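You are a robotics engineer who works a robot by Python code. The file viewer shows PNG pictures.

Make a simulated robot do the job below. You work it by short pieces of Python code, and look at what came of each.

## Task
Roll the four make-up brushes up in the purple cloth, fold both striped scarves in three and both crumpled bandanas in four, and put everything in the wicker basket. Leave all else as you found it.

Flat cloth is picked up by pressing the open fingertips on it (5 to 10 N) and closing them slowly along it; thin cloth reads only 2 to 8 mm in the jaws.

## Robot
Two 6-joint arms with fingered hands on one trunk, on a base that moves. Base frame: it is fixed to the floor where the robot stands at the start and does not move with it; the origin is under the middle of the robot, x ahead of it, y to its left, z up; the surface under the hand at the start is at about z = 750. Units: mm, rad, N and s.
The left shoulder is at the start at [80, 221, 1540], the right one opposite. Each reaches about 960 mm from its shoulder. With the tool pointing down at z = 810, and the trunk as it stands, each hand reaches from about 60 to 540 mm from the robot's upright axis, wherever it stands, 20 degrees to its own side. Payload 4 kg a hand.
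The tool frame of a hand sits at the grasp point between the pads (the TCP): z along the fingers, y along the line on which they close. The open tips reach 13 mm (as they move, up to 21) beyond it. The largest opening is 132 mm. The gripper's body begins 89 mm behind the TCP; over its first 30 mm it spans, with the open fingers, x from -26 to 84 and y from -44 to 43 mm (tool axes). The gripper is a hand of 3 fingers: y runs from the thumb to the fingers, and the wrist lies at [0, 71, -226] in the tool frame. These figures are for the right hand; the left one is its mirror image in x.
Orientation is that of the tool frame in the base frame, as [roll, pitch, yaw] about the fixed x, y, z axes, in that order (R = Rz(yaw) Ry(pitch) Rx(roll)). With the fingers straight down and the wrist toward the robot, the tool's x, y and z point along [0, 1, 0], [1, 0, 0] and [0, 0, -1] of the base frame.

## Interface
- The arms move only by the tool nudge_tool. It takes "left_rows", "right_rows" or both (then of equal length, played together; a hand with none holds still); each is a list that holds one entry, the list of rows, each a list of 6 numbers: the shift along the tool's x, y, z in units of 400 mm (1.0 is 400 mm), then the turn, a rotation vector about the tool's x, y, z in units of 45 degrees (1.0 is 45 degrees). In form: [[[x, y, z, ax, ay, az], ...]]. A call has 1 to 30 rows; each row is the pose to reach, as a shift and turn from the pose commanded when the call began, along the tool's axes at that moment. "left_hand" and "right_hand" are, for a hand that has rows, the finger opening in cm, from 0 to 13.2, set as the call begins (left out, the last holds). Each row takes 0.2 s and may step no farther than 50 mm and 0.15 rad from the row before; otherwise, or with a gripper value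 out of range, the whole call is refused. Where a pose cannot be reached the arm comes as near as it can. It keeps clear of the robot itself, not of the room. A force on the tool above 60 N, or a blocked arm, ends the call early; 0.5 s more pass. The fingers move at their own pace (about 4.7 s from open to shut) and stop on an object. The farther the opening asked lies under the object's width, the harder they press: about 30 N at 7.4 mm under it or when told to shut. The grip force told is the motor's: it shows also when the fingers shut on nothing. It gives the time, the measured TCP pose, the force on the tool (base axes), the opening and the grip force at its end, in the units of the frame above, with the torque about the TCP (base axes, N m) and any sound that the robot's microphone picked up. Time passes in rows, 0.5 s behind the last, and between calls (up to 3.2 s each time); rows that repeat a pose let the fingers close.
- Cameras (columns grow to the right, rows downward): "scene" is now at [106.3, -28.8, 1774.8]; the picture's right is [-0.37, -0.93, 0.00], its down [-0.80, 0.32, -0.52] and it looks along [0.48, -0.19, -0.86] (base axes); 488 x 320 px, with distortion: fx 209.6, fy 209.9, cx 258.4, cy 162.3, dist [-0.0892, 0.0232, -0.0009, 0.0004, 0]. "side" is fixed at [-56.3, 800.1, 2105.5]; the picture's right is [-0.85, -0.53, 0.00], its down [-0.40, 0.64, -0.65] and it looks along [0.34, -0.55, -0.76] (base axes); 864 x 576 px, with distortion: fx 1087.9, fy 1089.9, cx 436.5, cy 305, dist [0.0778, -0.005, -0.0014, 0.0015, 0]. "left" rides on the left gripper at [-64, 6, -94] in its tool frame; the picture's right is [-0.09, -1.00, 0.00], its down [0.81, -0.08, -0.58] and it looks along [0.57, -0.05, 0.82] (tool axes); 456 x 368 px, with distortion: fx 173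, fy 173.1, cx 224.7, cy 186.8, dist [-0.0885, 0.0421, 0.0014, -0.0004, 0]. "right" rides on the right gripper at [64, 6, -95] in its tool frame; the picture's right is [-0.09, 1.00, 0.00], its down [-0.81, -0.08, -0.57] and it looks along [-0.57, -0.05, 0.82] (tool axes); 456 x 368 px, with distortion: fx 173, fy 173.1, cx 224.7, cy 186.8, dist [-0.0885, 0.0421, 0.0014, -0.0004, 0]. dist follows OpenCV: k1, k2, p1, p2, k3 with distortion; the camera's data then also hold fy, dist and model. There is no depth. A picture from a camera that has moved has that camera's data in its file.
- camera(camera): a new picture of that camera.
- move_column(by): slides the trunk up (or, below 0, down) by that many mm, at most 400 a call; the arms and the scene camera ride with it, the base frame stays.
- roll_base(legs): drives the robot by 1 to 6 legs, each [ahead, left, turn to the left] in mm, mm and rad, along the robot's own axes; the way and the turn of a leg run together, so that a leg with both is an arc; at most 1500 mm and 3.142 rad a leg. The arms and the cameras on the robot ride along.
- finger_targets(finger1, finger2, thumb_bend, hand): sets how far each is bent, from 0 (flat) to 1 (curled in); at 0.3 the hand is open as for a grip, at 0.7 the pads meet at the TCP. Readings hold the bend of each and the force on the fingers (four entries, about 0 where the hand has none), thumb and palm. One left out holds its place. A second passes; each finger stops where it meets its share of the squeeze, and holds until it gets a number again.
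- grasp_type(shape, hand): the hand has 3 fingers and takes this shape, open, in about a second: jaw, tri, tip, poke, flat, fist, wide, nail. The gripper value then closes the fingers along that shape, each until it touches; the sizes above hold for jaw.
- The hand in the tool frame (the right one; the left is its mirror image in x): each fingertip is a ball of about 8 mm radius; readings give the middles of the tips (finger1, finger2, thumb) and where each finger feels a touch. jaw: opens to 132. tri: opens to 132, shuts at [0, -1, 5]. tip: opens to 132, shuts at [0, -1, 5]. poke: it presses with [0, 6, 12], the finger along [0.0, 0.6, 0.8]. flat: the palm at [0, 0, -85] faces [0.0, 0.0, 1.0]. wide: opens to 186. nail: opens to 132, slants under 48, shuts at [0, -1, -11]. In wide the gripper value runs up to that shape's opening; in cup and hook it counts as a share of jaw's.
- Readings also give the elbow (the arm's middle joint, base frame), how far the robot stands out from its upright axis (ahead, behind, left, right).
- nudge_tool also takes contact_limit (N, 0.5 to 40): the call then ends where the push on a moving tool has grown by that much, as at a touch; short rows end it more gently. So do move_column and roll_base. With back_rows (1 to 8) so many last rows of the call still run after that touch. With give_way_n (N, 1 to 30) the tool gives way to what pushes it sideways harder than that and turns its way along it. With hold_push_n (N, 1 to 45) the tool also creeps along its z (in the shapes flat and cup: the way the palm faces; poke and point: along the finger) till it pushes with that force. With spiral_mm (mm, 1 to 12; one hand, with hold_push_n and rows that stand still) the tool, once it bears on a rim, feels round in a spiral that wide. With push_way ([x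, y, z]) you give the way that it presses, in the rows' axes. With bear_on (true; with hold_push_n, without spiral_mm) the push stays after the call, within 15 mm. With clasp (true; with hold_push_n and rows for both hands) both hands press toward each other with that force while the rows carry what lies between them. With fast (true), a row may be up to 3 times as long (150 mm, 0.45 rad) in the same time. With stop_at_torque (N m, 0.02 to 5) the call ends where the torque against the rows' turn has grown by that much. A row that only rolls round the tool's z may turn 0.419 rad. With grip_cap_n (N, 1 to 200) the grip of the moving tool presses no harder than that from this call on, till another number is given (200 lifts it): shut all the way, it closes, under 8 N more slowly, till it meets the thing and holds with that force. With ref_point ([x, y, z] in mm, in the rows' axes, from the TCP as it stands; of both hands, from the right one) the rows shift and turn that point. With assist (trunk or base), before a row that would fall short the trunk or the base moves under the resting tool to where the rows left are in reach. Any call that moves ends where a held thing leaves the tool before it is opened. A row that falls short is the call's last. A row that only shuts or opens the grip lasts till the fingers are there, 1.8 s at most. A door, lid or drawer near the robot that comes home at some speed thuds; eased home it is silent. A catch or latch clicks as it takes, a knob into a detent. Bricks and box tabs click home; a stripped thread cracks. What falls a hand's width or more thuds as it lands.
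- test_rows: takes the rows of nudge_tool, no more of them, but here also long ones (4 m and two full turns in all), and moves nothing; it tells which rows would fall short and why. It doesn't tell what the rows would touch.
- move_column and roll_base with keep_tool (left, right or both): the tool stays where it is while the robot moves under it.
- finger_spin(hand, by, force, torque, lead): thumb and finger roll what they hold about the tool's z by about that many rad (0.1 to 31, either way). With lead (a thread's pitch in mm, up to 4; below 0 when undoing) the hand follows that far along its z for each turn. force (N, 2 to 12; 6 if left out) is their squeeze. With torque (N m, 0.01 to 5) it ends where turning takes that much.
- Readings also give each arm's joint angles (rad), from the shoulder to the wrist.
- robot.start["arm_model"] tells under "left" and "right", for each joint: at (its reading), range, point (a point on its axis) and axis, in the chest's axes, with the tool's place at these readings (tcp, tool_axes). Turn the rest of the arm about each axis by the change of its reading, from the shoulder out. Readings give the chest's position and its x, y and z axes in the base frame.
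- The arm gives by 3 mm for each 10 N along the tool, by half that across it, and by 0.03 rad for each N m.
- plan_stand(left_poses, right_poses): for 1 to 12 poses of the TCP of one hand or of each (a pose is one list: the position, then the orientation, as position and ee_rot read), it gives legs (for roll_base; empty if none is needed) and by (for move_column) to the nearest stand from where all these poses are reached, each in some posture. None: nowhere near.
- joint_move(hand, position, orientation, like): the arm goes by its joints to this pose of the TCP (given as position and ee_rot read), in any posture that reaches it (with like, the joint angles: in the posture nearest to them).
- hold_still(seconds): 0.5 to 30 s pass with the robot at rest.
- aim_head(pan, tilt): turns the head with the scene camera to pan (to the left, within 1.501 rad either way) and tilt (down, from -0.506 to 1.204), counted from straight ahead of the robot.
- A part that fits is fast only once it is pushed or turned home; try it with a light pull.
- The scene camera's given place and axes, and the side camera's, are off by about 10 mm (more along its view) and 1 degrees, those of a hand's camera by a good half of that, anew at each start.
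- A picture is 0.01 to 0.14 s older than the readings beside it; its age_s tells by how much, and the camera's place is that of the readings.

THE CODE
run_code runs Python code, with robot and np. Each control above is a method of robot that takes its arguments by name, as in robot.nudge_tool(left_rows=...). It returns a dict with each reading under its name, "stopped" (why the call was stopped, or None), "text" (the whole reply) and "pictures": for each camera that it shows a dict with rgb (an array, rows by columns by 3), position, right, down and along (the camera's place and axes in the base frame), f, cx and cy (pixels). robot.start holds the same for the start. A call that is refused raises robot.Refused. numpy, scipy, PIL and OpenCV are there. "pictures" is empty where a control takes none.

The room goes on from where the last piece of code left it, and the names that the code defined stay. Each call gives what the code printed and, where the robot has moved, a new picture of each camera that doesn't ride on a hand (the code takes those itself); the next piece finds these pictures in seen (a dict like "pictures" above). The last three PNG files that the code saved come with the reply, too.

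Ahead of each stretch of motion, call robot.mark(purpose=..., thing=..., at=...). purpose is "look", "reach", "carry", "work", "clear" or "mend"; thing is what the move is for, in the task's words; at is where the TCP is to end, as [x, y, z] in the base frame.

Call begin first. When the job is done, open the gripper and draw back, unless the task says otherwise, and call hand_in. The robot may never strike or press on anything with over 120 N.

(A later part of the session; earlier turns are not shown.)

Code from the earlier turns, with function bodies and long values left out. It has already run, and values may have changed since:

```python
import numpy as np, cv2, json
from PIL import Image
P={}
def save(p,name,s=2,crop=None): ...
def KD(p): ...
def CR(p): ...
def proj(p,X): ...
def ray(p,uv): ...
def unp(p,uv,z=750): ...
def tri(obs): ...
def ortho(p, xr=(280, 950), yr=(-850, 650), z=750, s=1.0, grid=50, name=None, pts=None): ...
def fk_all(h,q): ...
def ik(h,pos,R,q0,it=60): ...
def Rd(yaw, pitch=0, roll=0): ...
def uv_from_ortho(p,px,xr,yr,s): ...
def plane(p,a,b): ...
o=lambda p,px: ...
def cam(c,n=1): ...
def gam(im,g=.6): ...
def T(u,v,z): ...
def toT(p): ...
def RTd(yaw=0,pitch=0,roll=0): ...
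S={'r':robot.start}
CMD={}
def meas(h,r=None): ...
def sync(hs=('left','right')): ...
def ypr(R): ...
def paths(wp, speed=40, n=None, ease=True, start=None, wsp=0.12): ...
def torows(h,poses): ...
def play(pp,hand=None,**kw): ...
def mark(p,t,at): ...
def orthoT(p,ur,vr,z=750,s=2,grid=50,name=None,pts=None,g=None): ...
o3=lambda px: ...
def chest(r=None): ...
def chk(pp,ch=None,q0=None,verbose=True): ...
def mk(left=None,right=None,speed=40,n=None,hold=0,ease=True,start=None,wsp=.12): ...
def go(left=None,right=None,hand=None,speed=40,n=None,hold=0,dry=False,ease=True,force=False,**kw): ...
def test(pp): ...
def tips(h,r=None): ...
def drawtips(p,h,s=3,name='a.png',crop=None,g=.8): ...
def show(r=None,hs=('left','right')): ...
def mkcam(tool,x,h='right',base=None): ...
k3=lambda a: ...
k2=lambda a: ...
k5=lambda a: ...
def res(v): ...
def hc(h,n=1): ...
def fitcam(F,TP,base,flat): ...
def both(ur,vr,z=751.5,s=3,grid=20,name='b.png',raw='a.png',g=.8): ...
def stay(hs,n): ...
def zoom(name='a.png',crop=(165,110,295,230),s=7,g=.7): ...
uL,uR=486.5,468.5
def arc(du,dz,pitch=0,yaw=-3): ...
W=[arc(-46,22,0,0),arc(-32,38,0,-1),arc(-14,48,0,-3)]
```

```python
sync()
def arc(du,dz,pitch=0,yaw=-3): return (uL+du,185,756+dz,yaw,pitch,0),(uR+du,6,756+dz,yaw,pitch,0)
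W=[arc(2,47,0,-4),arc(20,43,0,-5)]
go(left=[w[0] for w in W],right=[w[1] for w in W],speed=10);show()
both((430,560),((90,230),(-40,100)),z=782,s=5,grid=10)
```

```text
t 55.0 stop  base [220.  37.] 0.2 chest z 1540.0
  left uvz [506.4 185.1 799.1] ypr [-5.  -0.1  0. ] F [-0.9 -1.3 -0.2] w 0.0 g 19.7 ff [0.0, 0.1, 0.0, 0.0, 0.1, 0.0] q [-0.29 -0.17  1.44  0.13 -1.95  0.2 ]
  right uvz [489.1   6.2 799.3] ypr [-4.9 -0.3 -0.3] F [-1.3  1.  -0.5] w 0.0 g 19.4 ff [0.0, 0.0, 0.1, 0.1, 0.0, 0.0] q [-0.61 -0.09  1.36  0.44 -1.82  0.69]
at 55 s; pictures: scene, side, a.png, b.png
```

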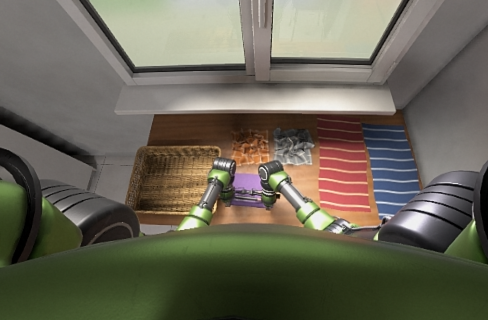

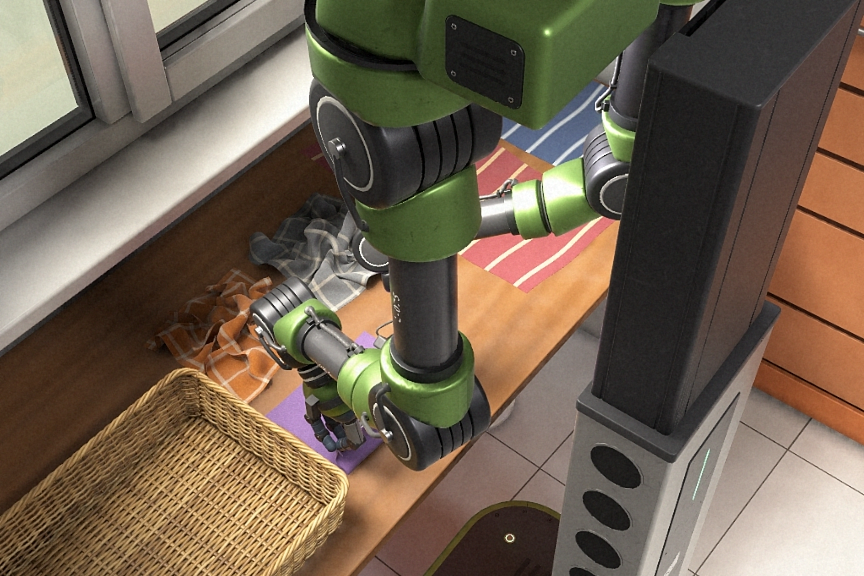

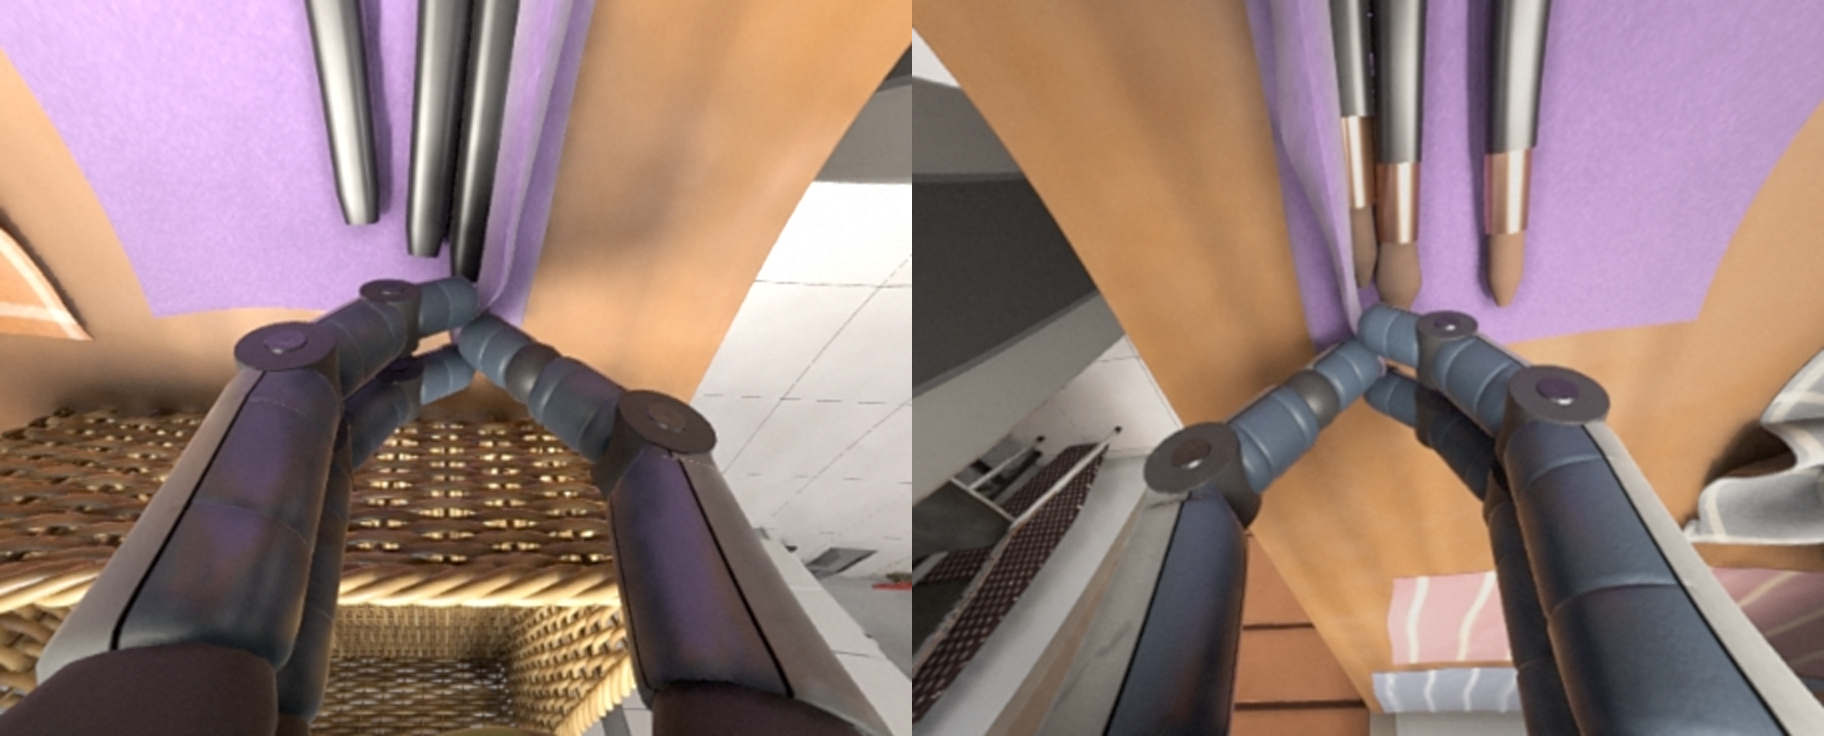

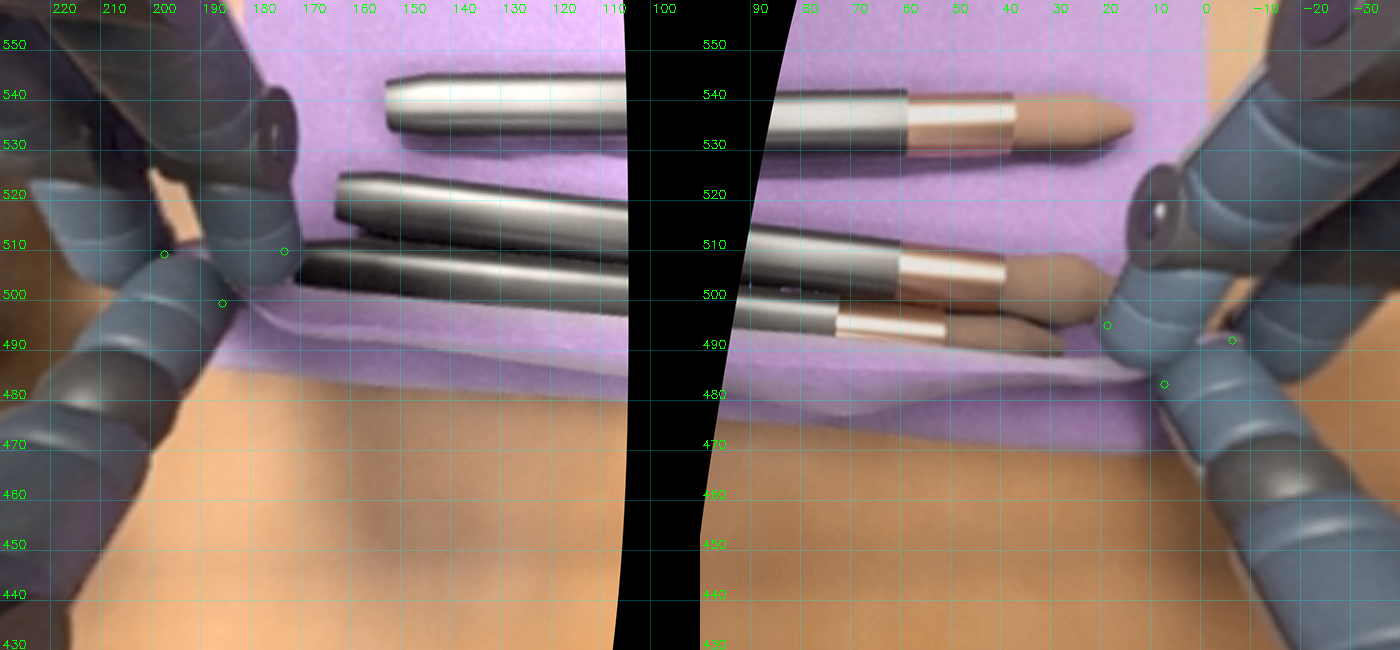

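```python
l,r=P['left'],P['right']
rows=[np.hstack([orthoT(l,(450,680),(90,230),z,4,10,g=.8),orthoT(r,(450,680),(-40,100),z,4,10,g=.8)]) for z in (759,)]
Image.fromarray(np.vstack(rows)).save('b.png')
zoom('a.png',(130,0,330,200),4.5)
sd=cam('side',3);save(gam(sd['rgb'],.7),'c.png',8,(280,390,410,490))
```

```text
at 59 s; pictures: b.png, a.png, c.png
```

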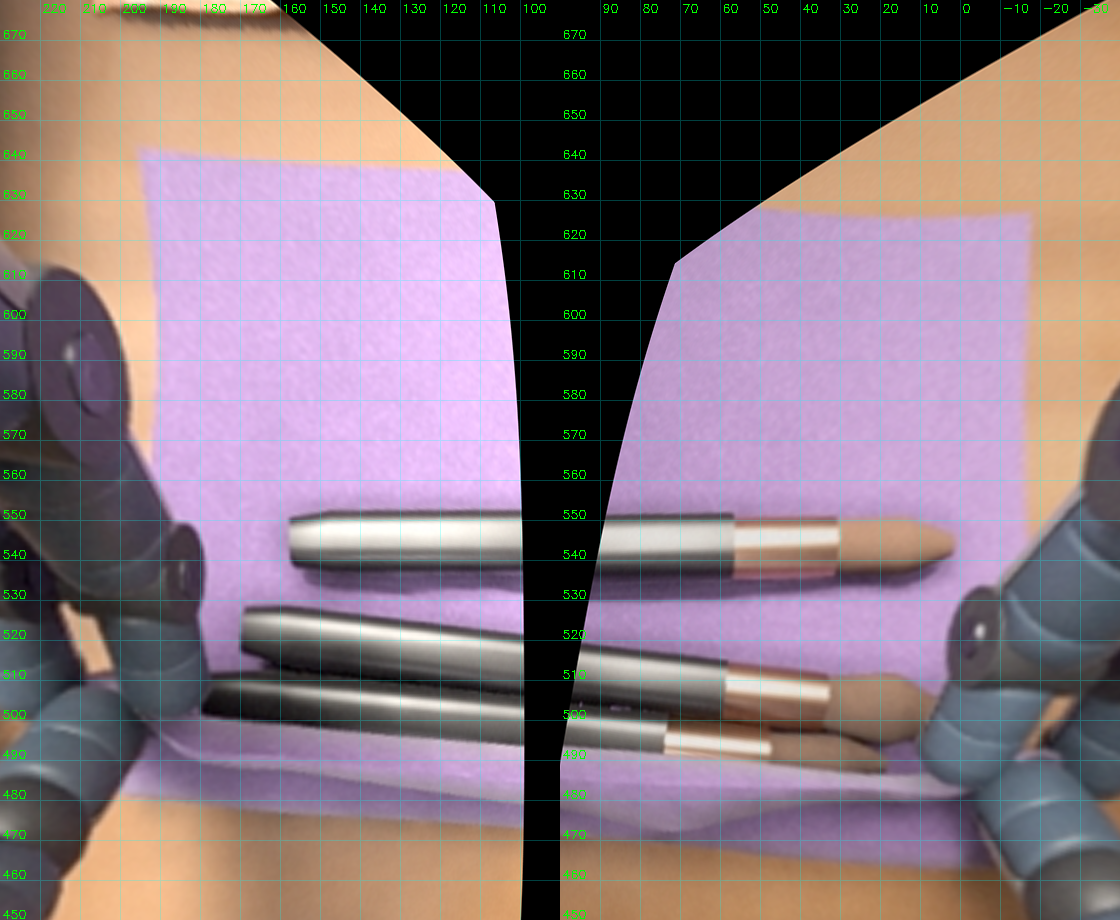

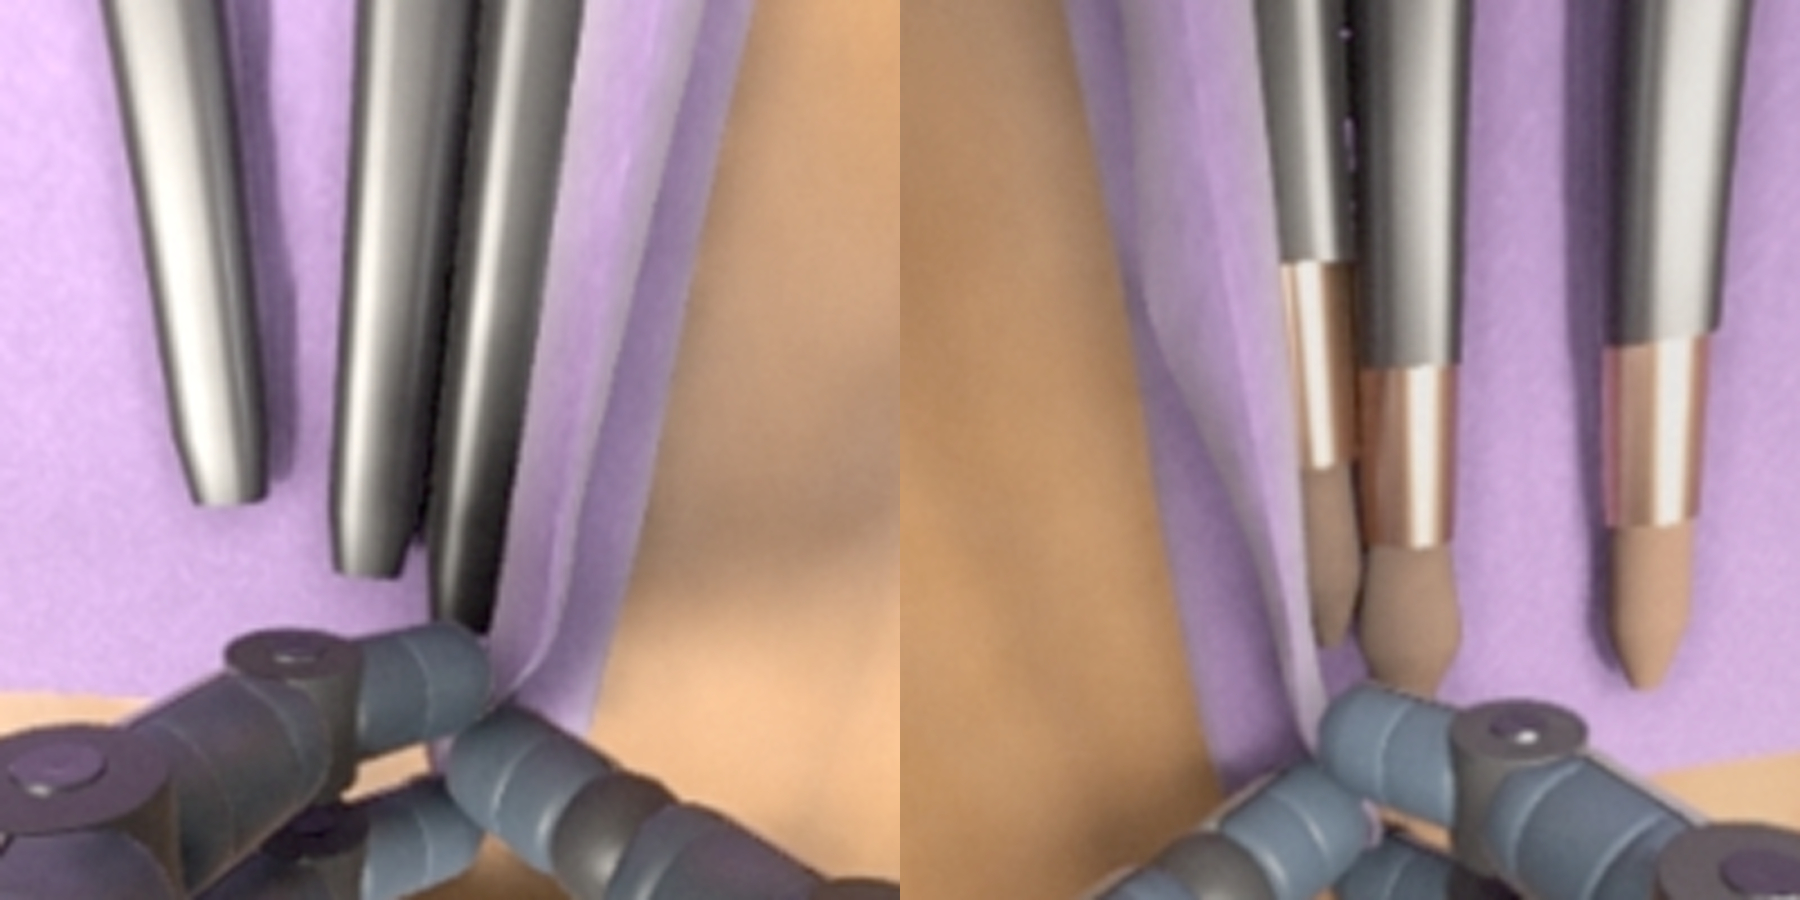

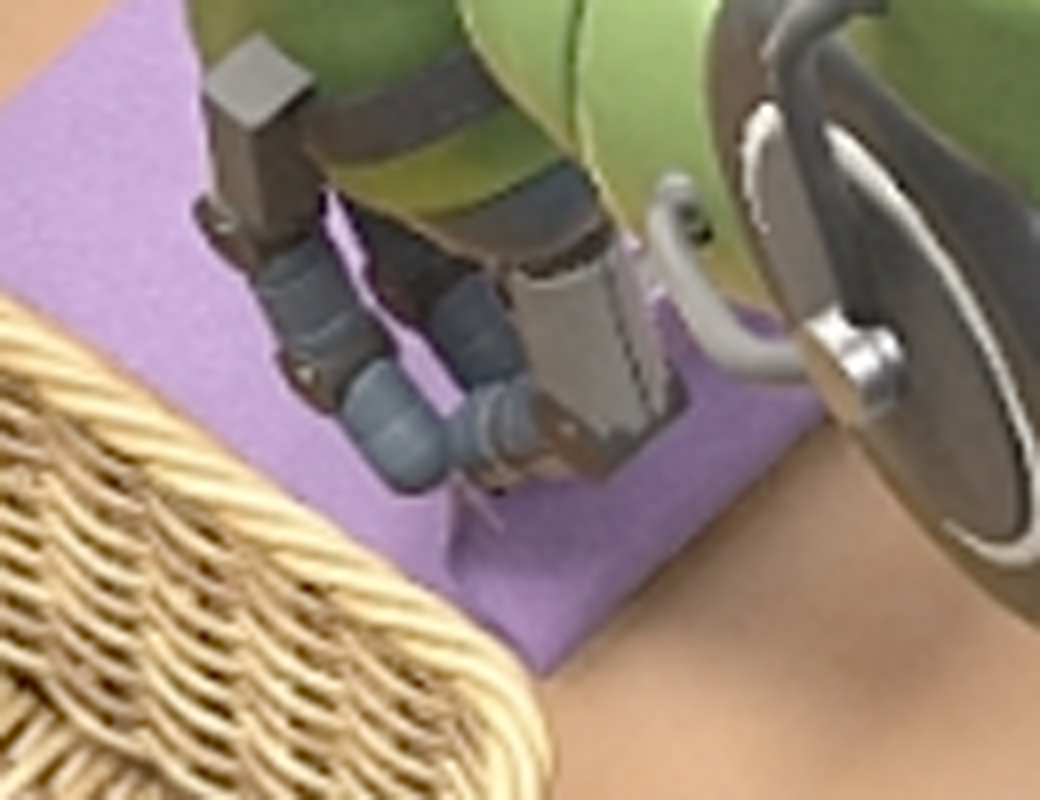

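```python
mark('mend','purple cloth',(420,6,768))
go(left=[(478,185,797,-3,0,0),(448,185,784,-2,0,0),(433,185,768,-2,0,0)],right=[(462,6,797,-3,0,0),(433,6,784,-2,0,0),(419,6,768,-2,0,0)],speed=20)
play(stay(['left','right'],3),hand={'left':20,'right':20});show()
both((360,540),((100,240),(-40,100)),s=5,grid=10)
```

```text
t 61.8 stop  base [220.  37.] 0.2 chest z 1540.0
  left uvz [433.  185.9 767.4] ypr [-2.4  0.3  0.4] F [-0.1  0.2  0.9] w 19.9 g 0.0 ff [0.1, 0.0, 0.1, 0.0, 0.0, 0.1] q [-0.37 -0.31  1.45  0.21 -1.8   0.31]
  right uvz [418.8   5.8 768.2] ypr [-2.2 -0.2 -0.4] F [-0.1  0.2  0. ] w 20.4 g 0.0 ff [0.0, 0.1, 0.0, 0.0, 0.2, 0.1] q [-0.78 -0.19  1.35  0.49 -1.68  0.74]
  extra {'left_mean force': [-0.16, -0.44, 1.27], 'right_mean force': [-0.08, 0.91, -0.05]}
at 62 s; pictures: scene, side, a.png, b.png
```

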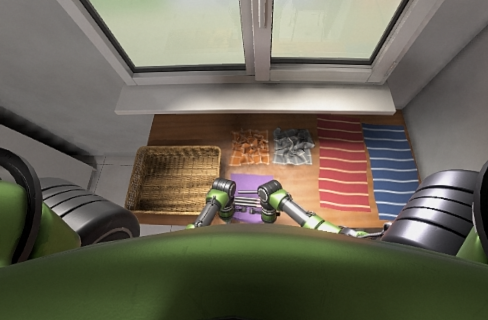

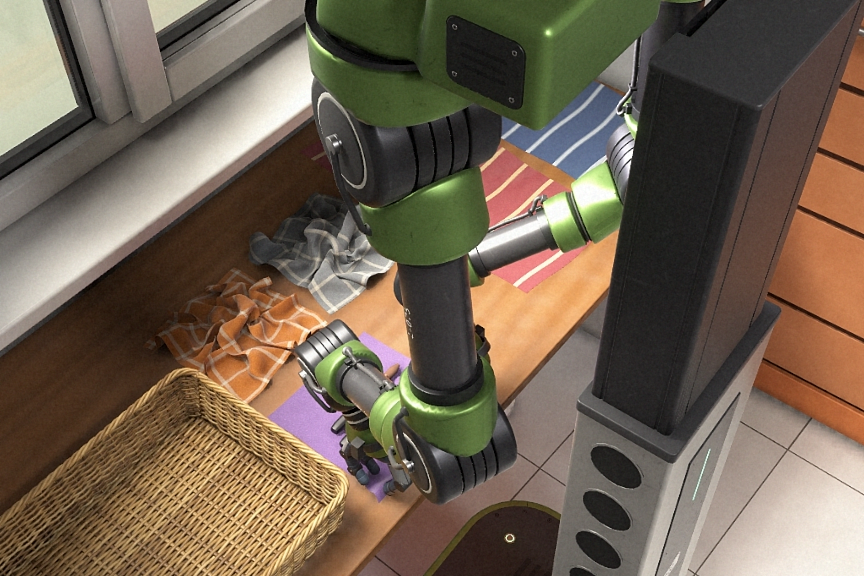

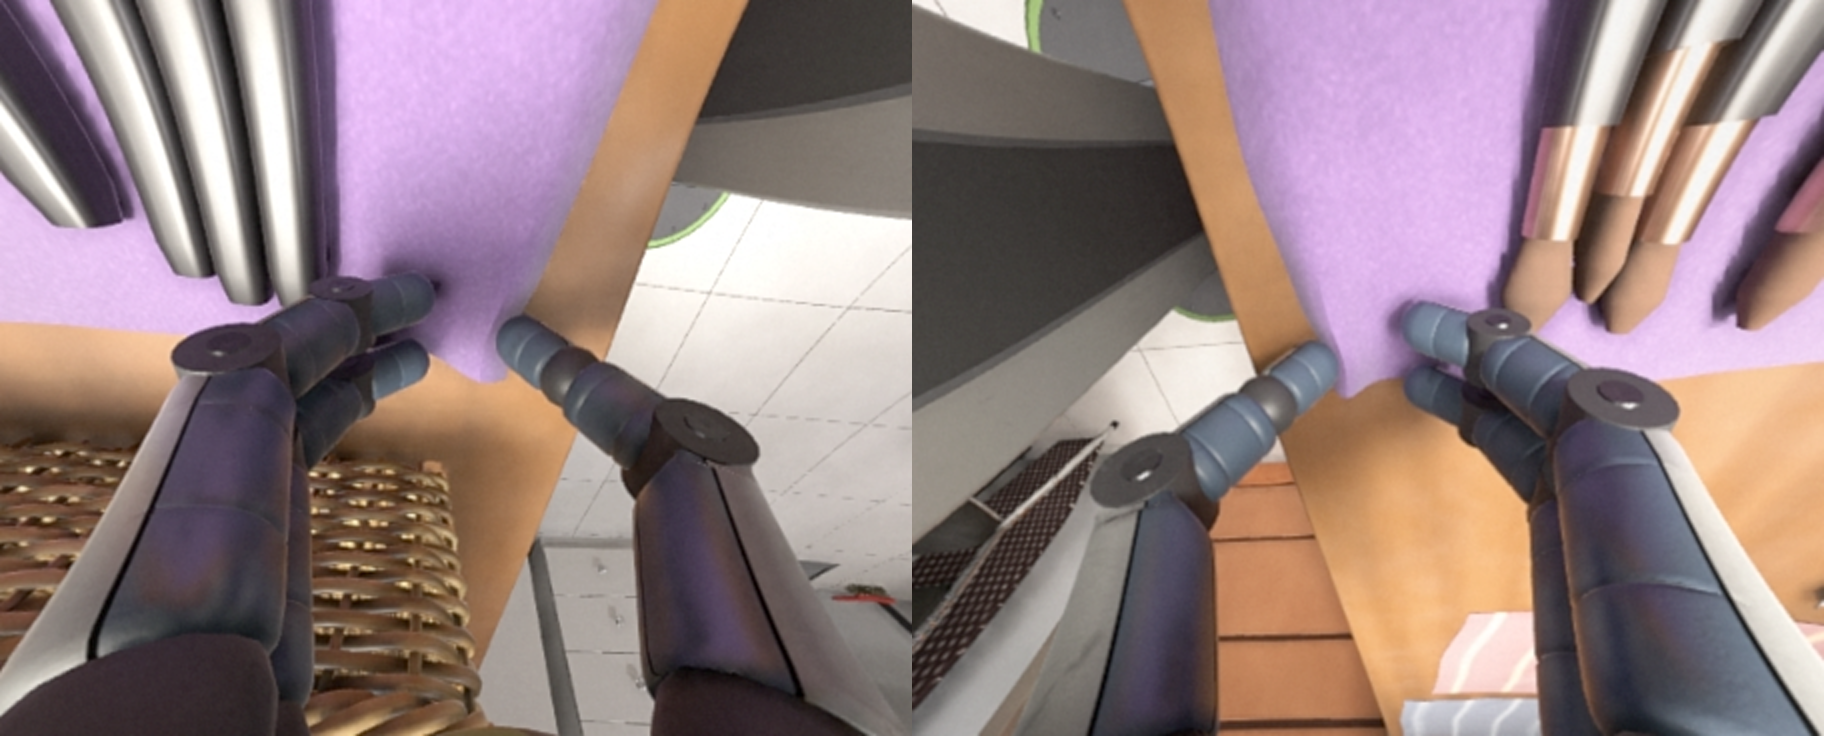

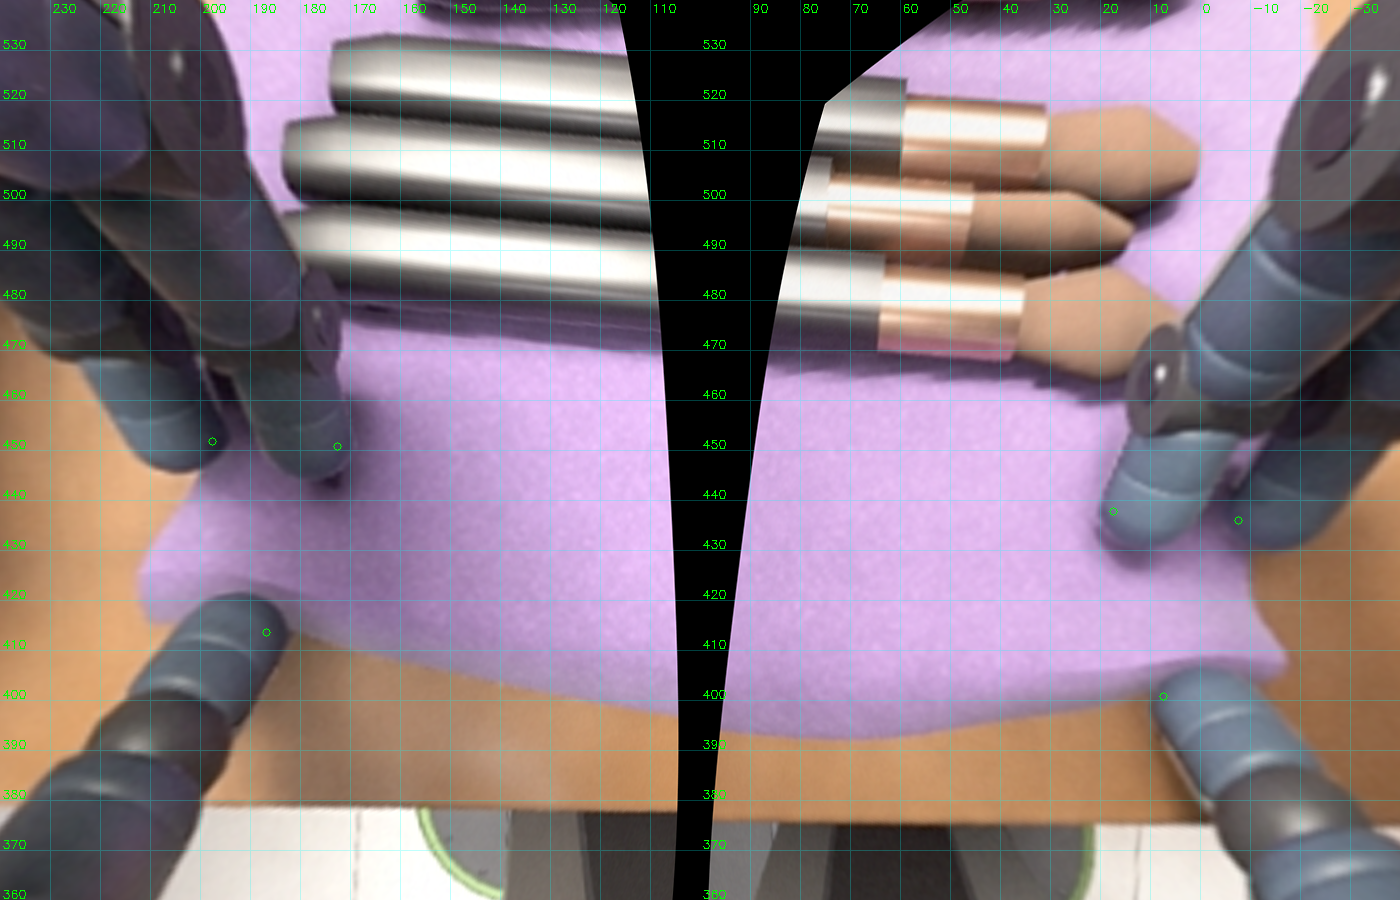

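```python
mark('mend','make-up brush',(547,76,769))
go(left=[(431,186,785,-2,0,0),(420,196,800,-2,0,0),(405,205,805,-2,0,0),(400,205,805,-2,0,0)],right=[(418,6,786,-2,0,0),(450,15,800,-1,0,0),(530,62,798,0,0,0),(547,76,786,0,0,0)],hand={'right':24},speed=30);show()
p=hc('right');drawtips(p,'right',3,'a.png');orthoT(p,(440,600),(-30,200),z=759,s=5,grid=10,name='b.png',pts=toT(tips('right')))
```

```text
t 64.5 stop  base [220.  37.] 0.2 chest z 1540.0
  left uvz [400.  205.6 804.9] ypr [-2.4  0.3  0.4] F [0.2 0.  0.3] w 19.9 g 0.0 ff [0.0, 0.0, 0.0, 0.1, 0.0, 0.1] q [-0.34 -0.45  1.66  0.19 -1.88  0.29]
  right uvz [547.3  75.9 784.9] ypr [-0.1 -0.1 -0.2] F [-1.1 -0.1 -0.1] w 23.9 g 0.0 ff [0.0, 0.0, 0.0, 0.0, 0.0, 0.1] q [-0.68  0.19  0.98  0.42 -1.74  0.63]
at 65 s; pictures: scene, side, a.png, b.png
```

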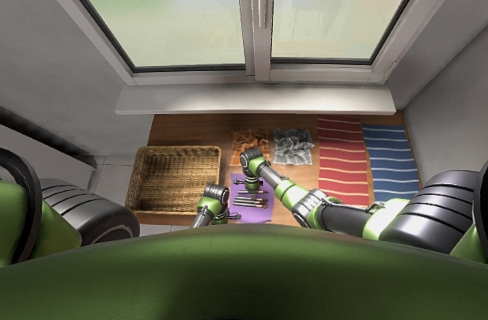

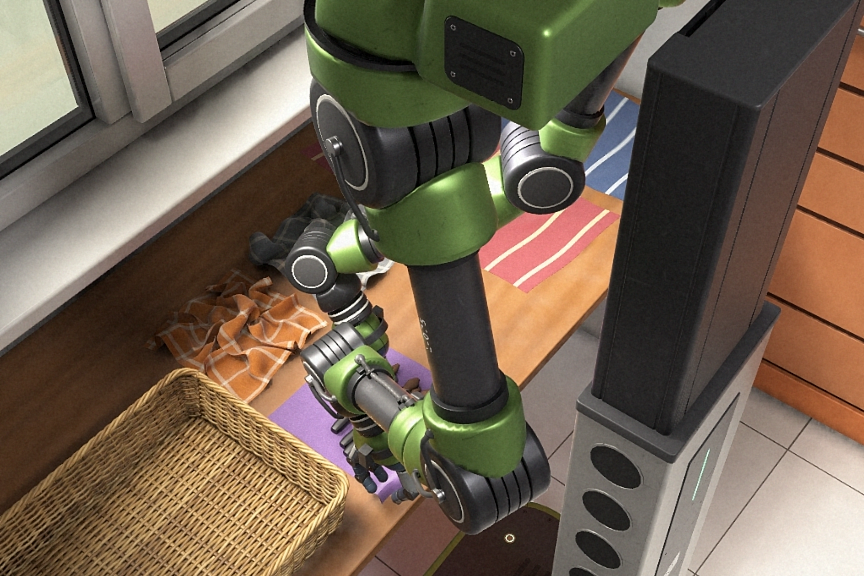

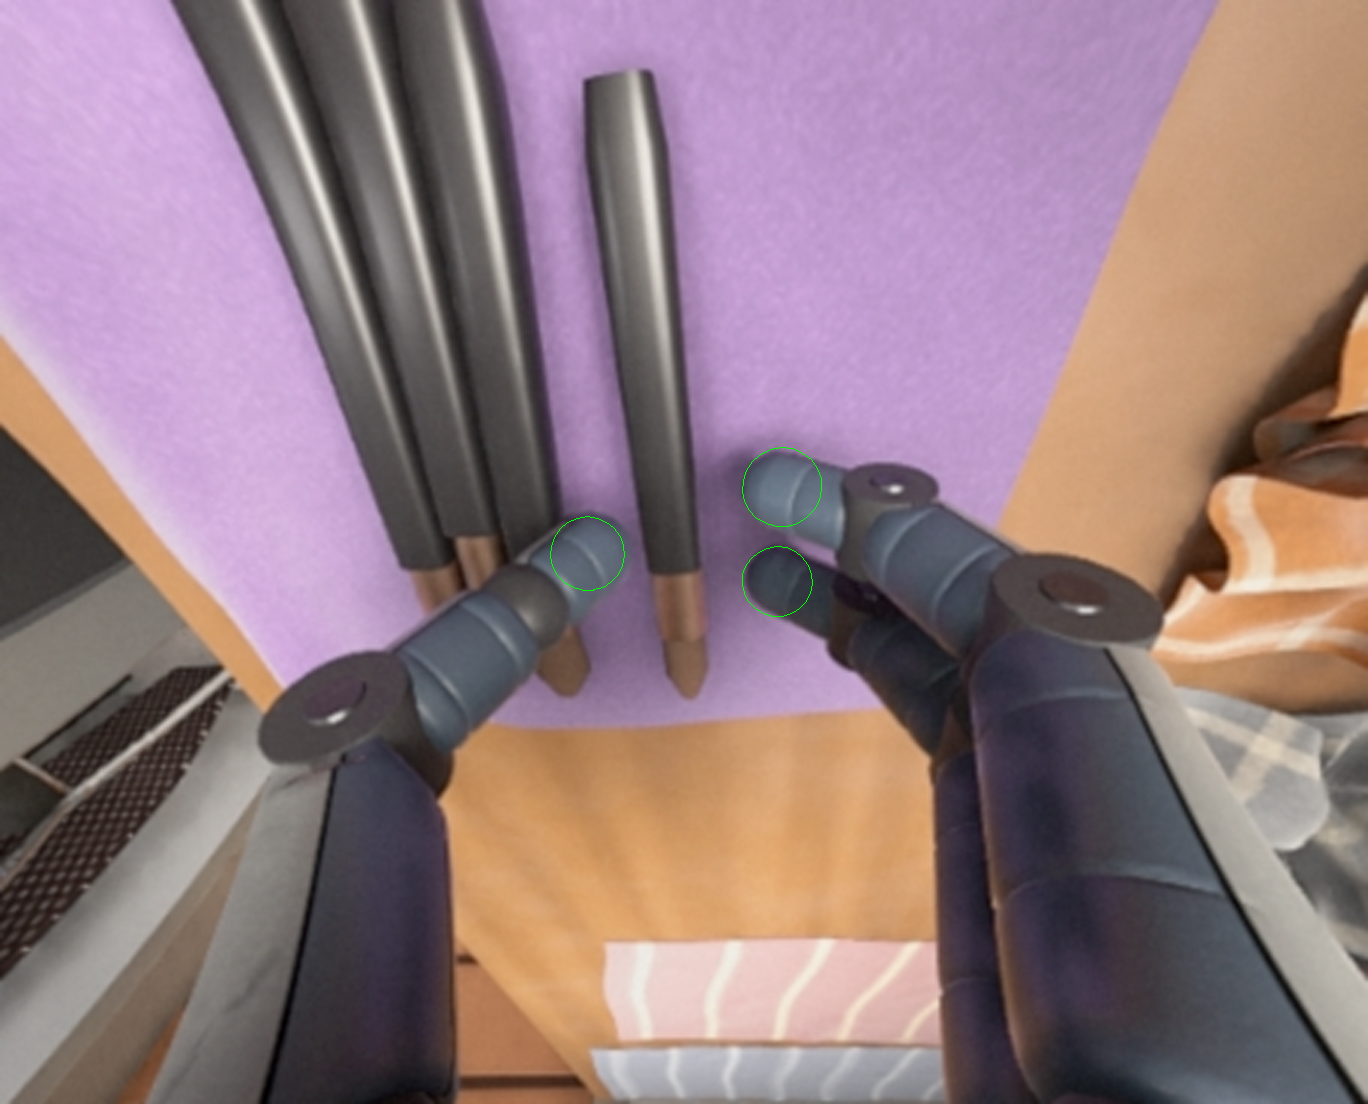

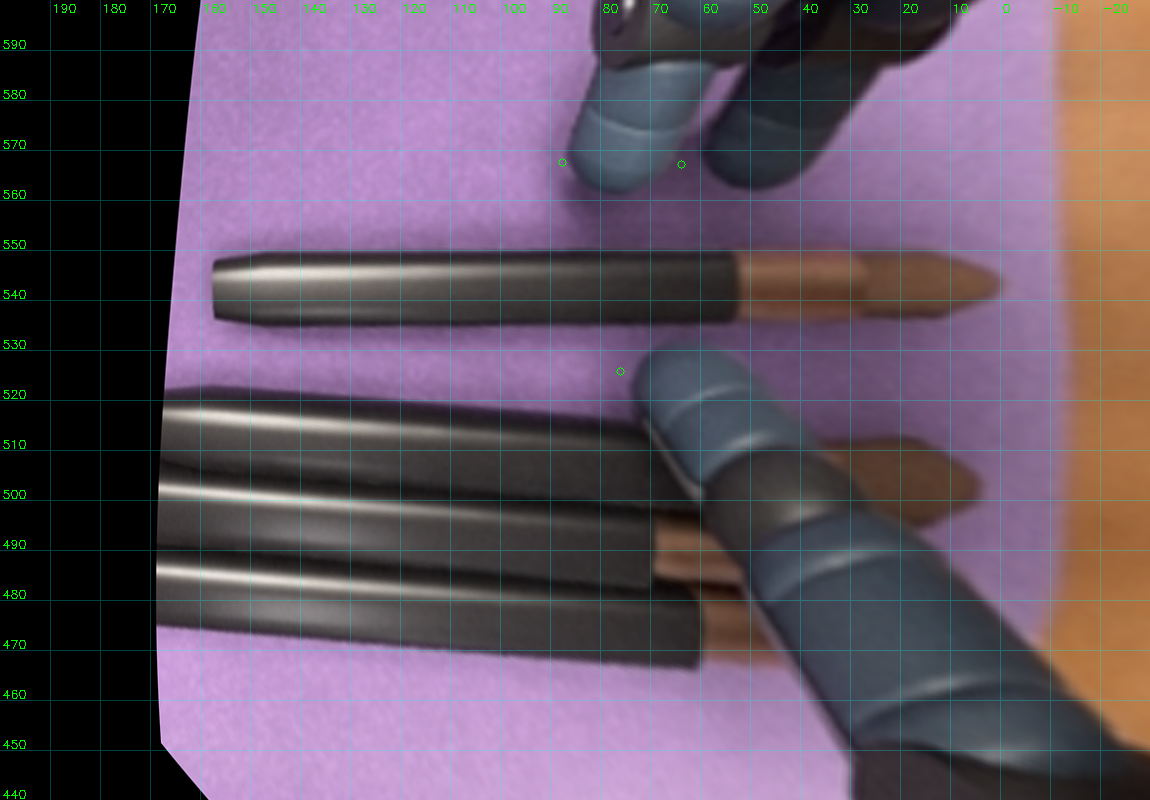

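```python
go(right=[(545,77,768.7,0,0,0)],speed=10);show(hs=['right'])
go(right=[(544,77,768.7,0,0,0)],n=2,hold=2,hand={'right':6},grip_cap_n=9);show(hs=['right'])
if 10<S['r']['right_grip_width']<18:
    mark('mend','make-up brush',(494,89,784))
    go(right=[(543,77,788,0,0,0),(520,83,796,-2.5,0,0),(495,89,792,-4.7,0,0),(493.5,89,784.3,-4.7,0,0)],speed=20);show(hs=['right'])
    p=hc('right');drawtips(p,'right',3,'a.png');orthoT(p,(440,600),(-30,200),z=770,s=5,grid=10,name='b.png',pts=toT(tips('right')))
```

```text
t 65.8 stop  base [220.  37.] 0.2 chest z 1540.0
  right uvz [545.7  77.4 767.9] ypr [-0.1 -0.2 -0.2] F [-0.3  0.8 -0.2] w 23.9 g 0.1 ff [0.0, 0.0, 0.0, 0.0, 0.1, 0.1] q [-0.68  0.23  0.87  0.42 -1.67  0.61]
t 67.3 stop  base [220.  37.] 0.2 chest z 1540.0
  right uvz [544.3  77.4 768. ] ypr [-0.1 -0.1 -0.2] F [-0.3 -0.2  0.2] w 11.1 g 8.9 ff [3.9, 4.1, 0.1, 0.0, 8.1, 0.1] q [-0.69  0.22  0.88  0.42 -1.67  0.61]
  extra {'left_mean force': [0.06, 0.18, 0.37], 'right_mean force': [-0.23, 0.13, 0.22], 'right_touch': [[11.2, 8.0, 8.1], [-12.3, 8.5, 6.3], [0.0, -6.5, 5.0]]}
t 69.0 stop  base [220.  37.] 0.2 chest z 1540.0
  right uvz [493.9  89.  784. ] ypr [-4.6  0.  -0.1] F [-0.6  0.2 -0.3] w 11.1 g 9.1 ff [3.7, 3.7, 0.0, 0.0, 7.8, 0.0] q [-0.78  0.08  1.12  0.52 -1.68  0.8 ]
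  extra {'right_touch': [[11.4, 8.1, 6.9], [-12.3, 8.1, 7.4], [-0.3, -6.5, 5.0]]}
at 69 s; pictures: scene, side, a.png, b.png
```

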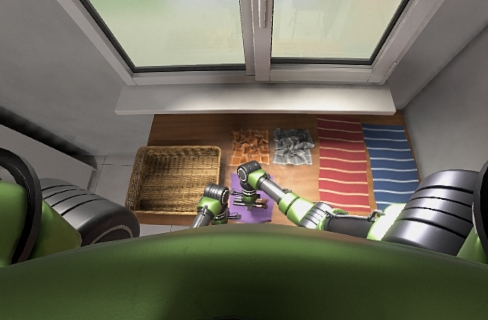

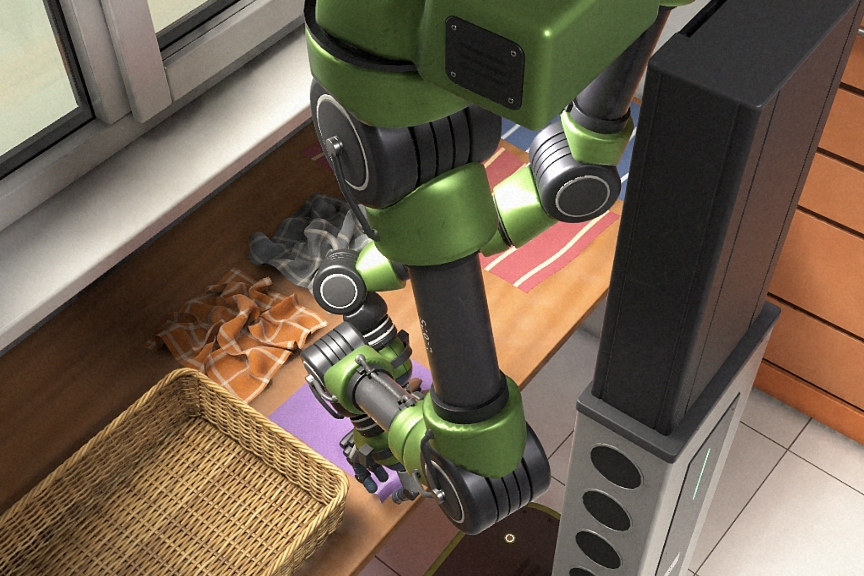

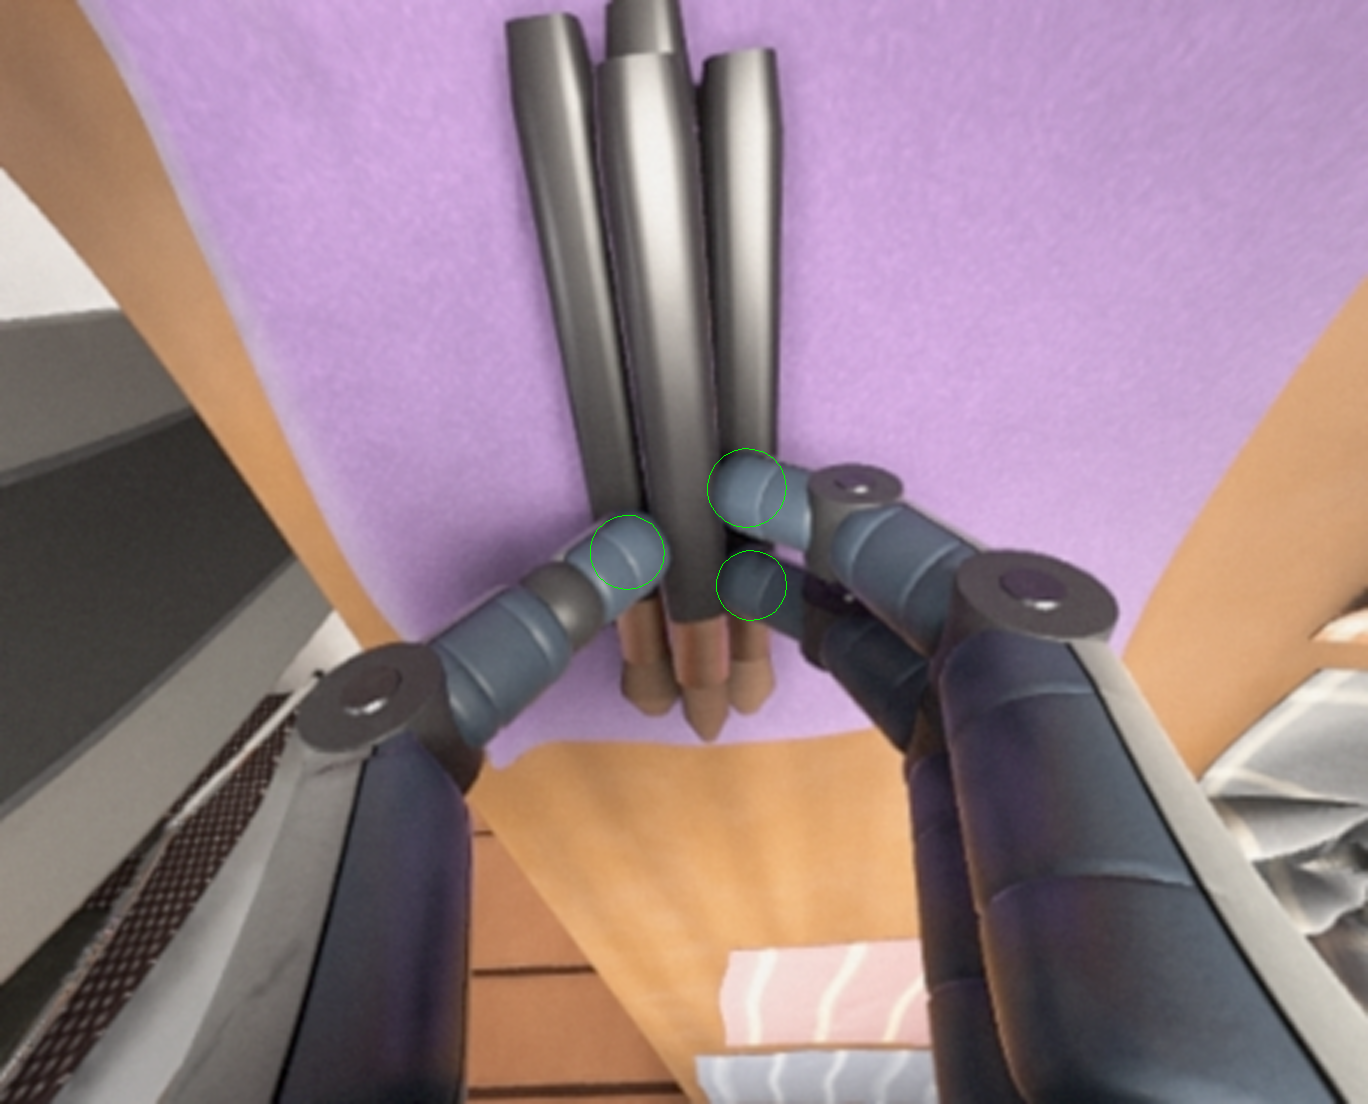

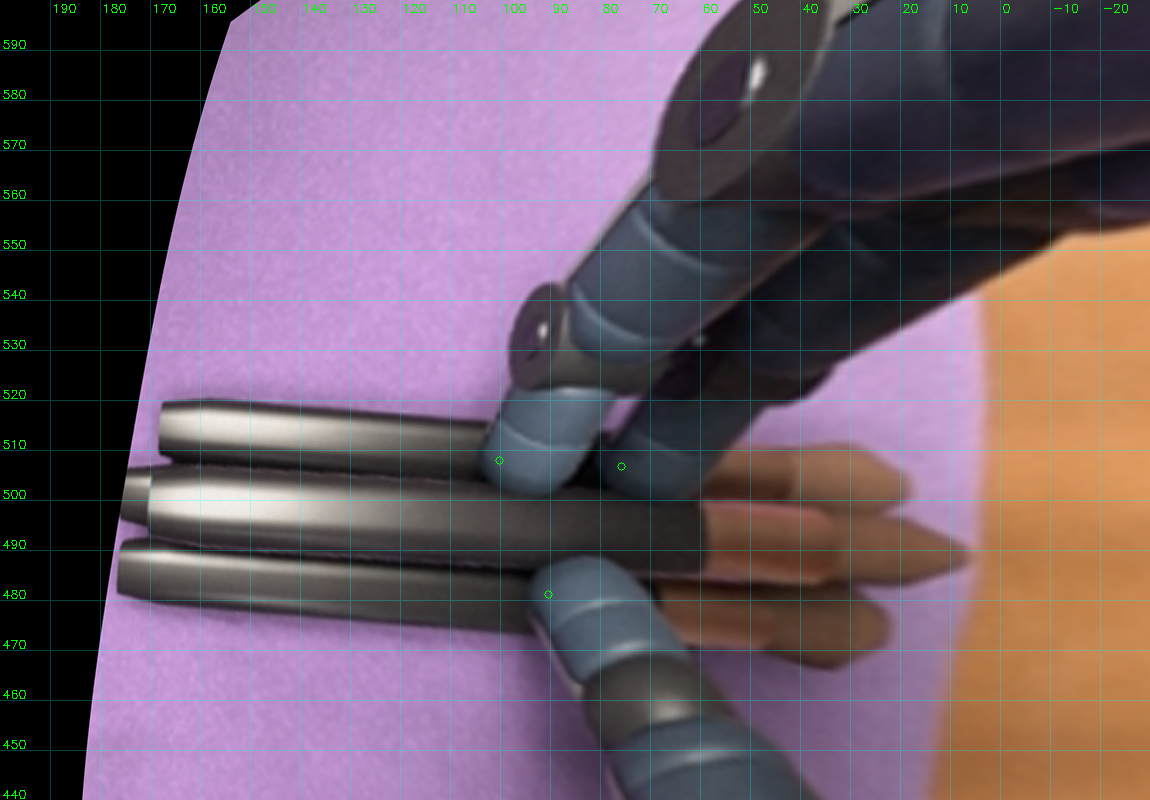

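```python
go(right=[(493.5,89,784.3,-4.7,0,0)],n=2,hand={'right':22})
mark('reach','purple cloth',(412,6,766))
go(right=[(493,88,806,-4.7,2,0),(455,35,810,-4,4,0),(415,8,798,-4,0,0),(412,6,785,-4,0,0)],left=[(400,205,805,-2,0,0),(405,202,803,-3,0,0),(422,190,795,-4,0,0),(426,186,785,-4,0,0)],speed=30,hand={'left':20,'right':20});show()
both((360,540),((100,240),(-40,100)),s=5,grid=10)
```

```text
t 72.8 stop  base [220.  37.] 0.2 chest z 1540.0
  left uvz [424.8 185.9 785.1] ypr [-4.4  0.2  0.4] F [-0.1 -0.   0.1] w 19.9 g 0.0 ff [0.1, 0.0, 0.1, 0.0, 0.1, 0.1] q [-0.4  -0.35  1.53  0.2  -1.85  0.31]
  right uvz [412.7   6.7 784.3] ypr [-4.1 -0.1 -0.3] F [-0.9  0.2  0.4] w 21.0 g 0.1 ff [0.1, 0.0, 0.0, 0.0, 0.0, 0.0] q [-0.79 -0.23  1.44  0.51 -1.7   0.8 ]
at 73 s; pictures: scene, side, a.png, b.png
```

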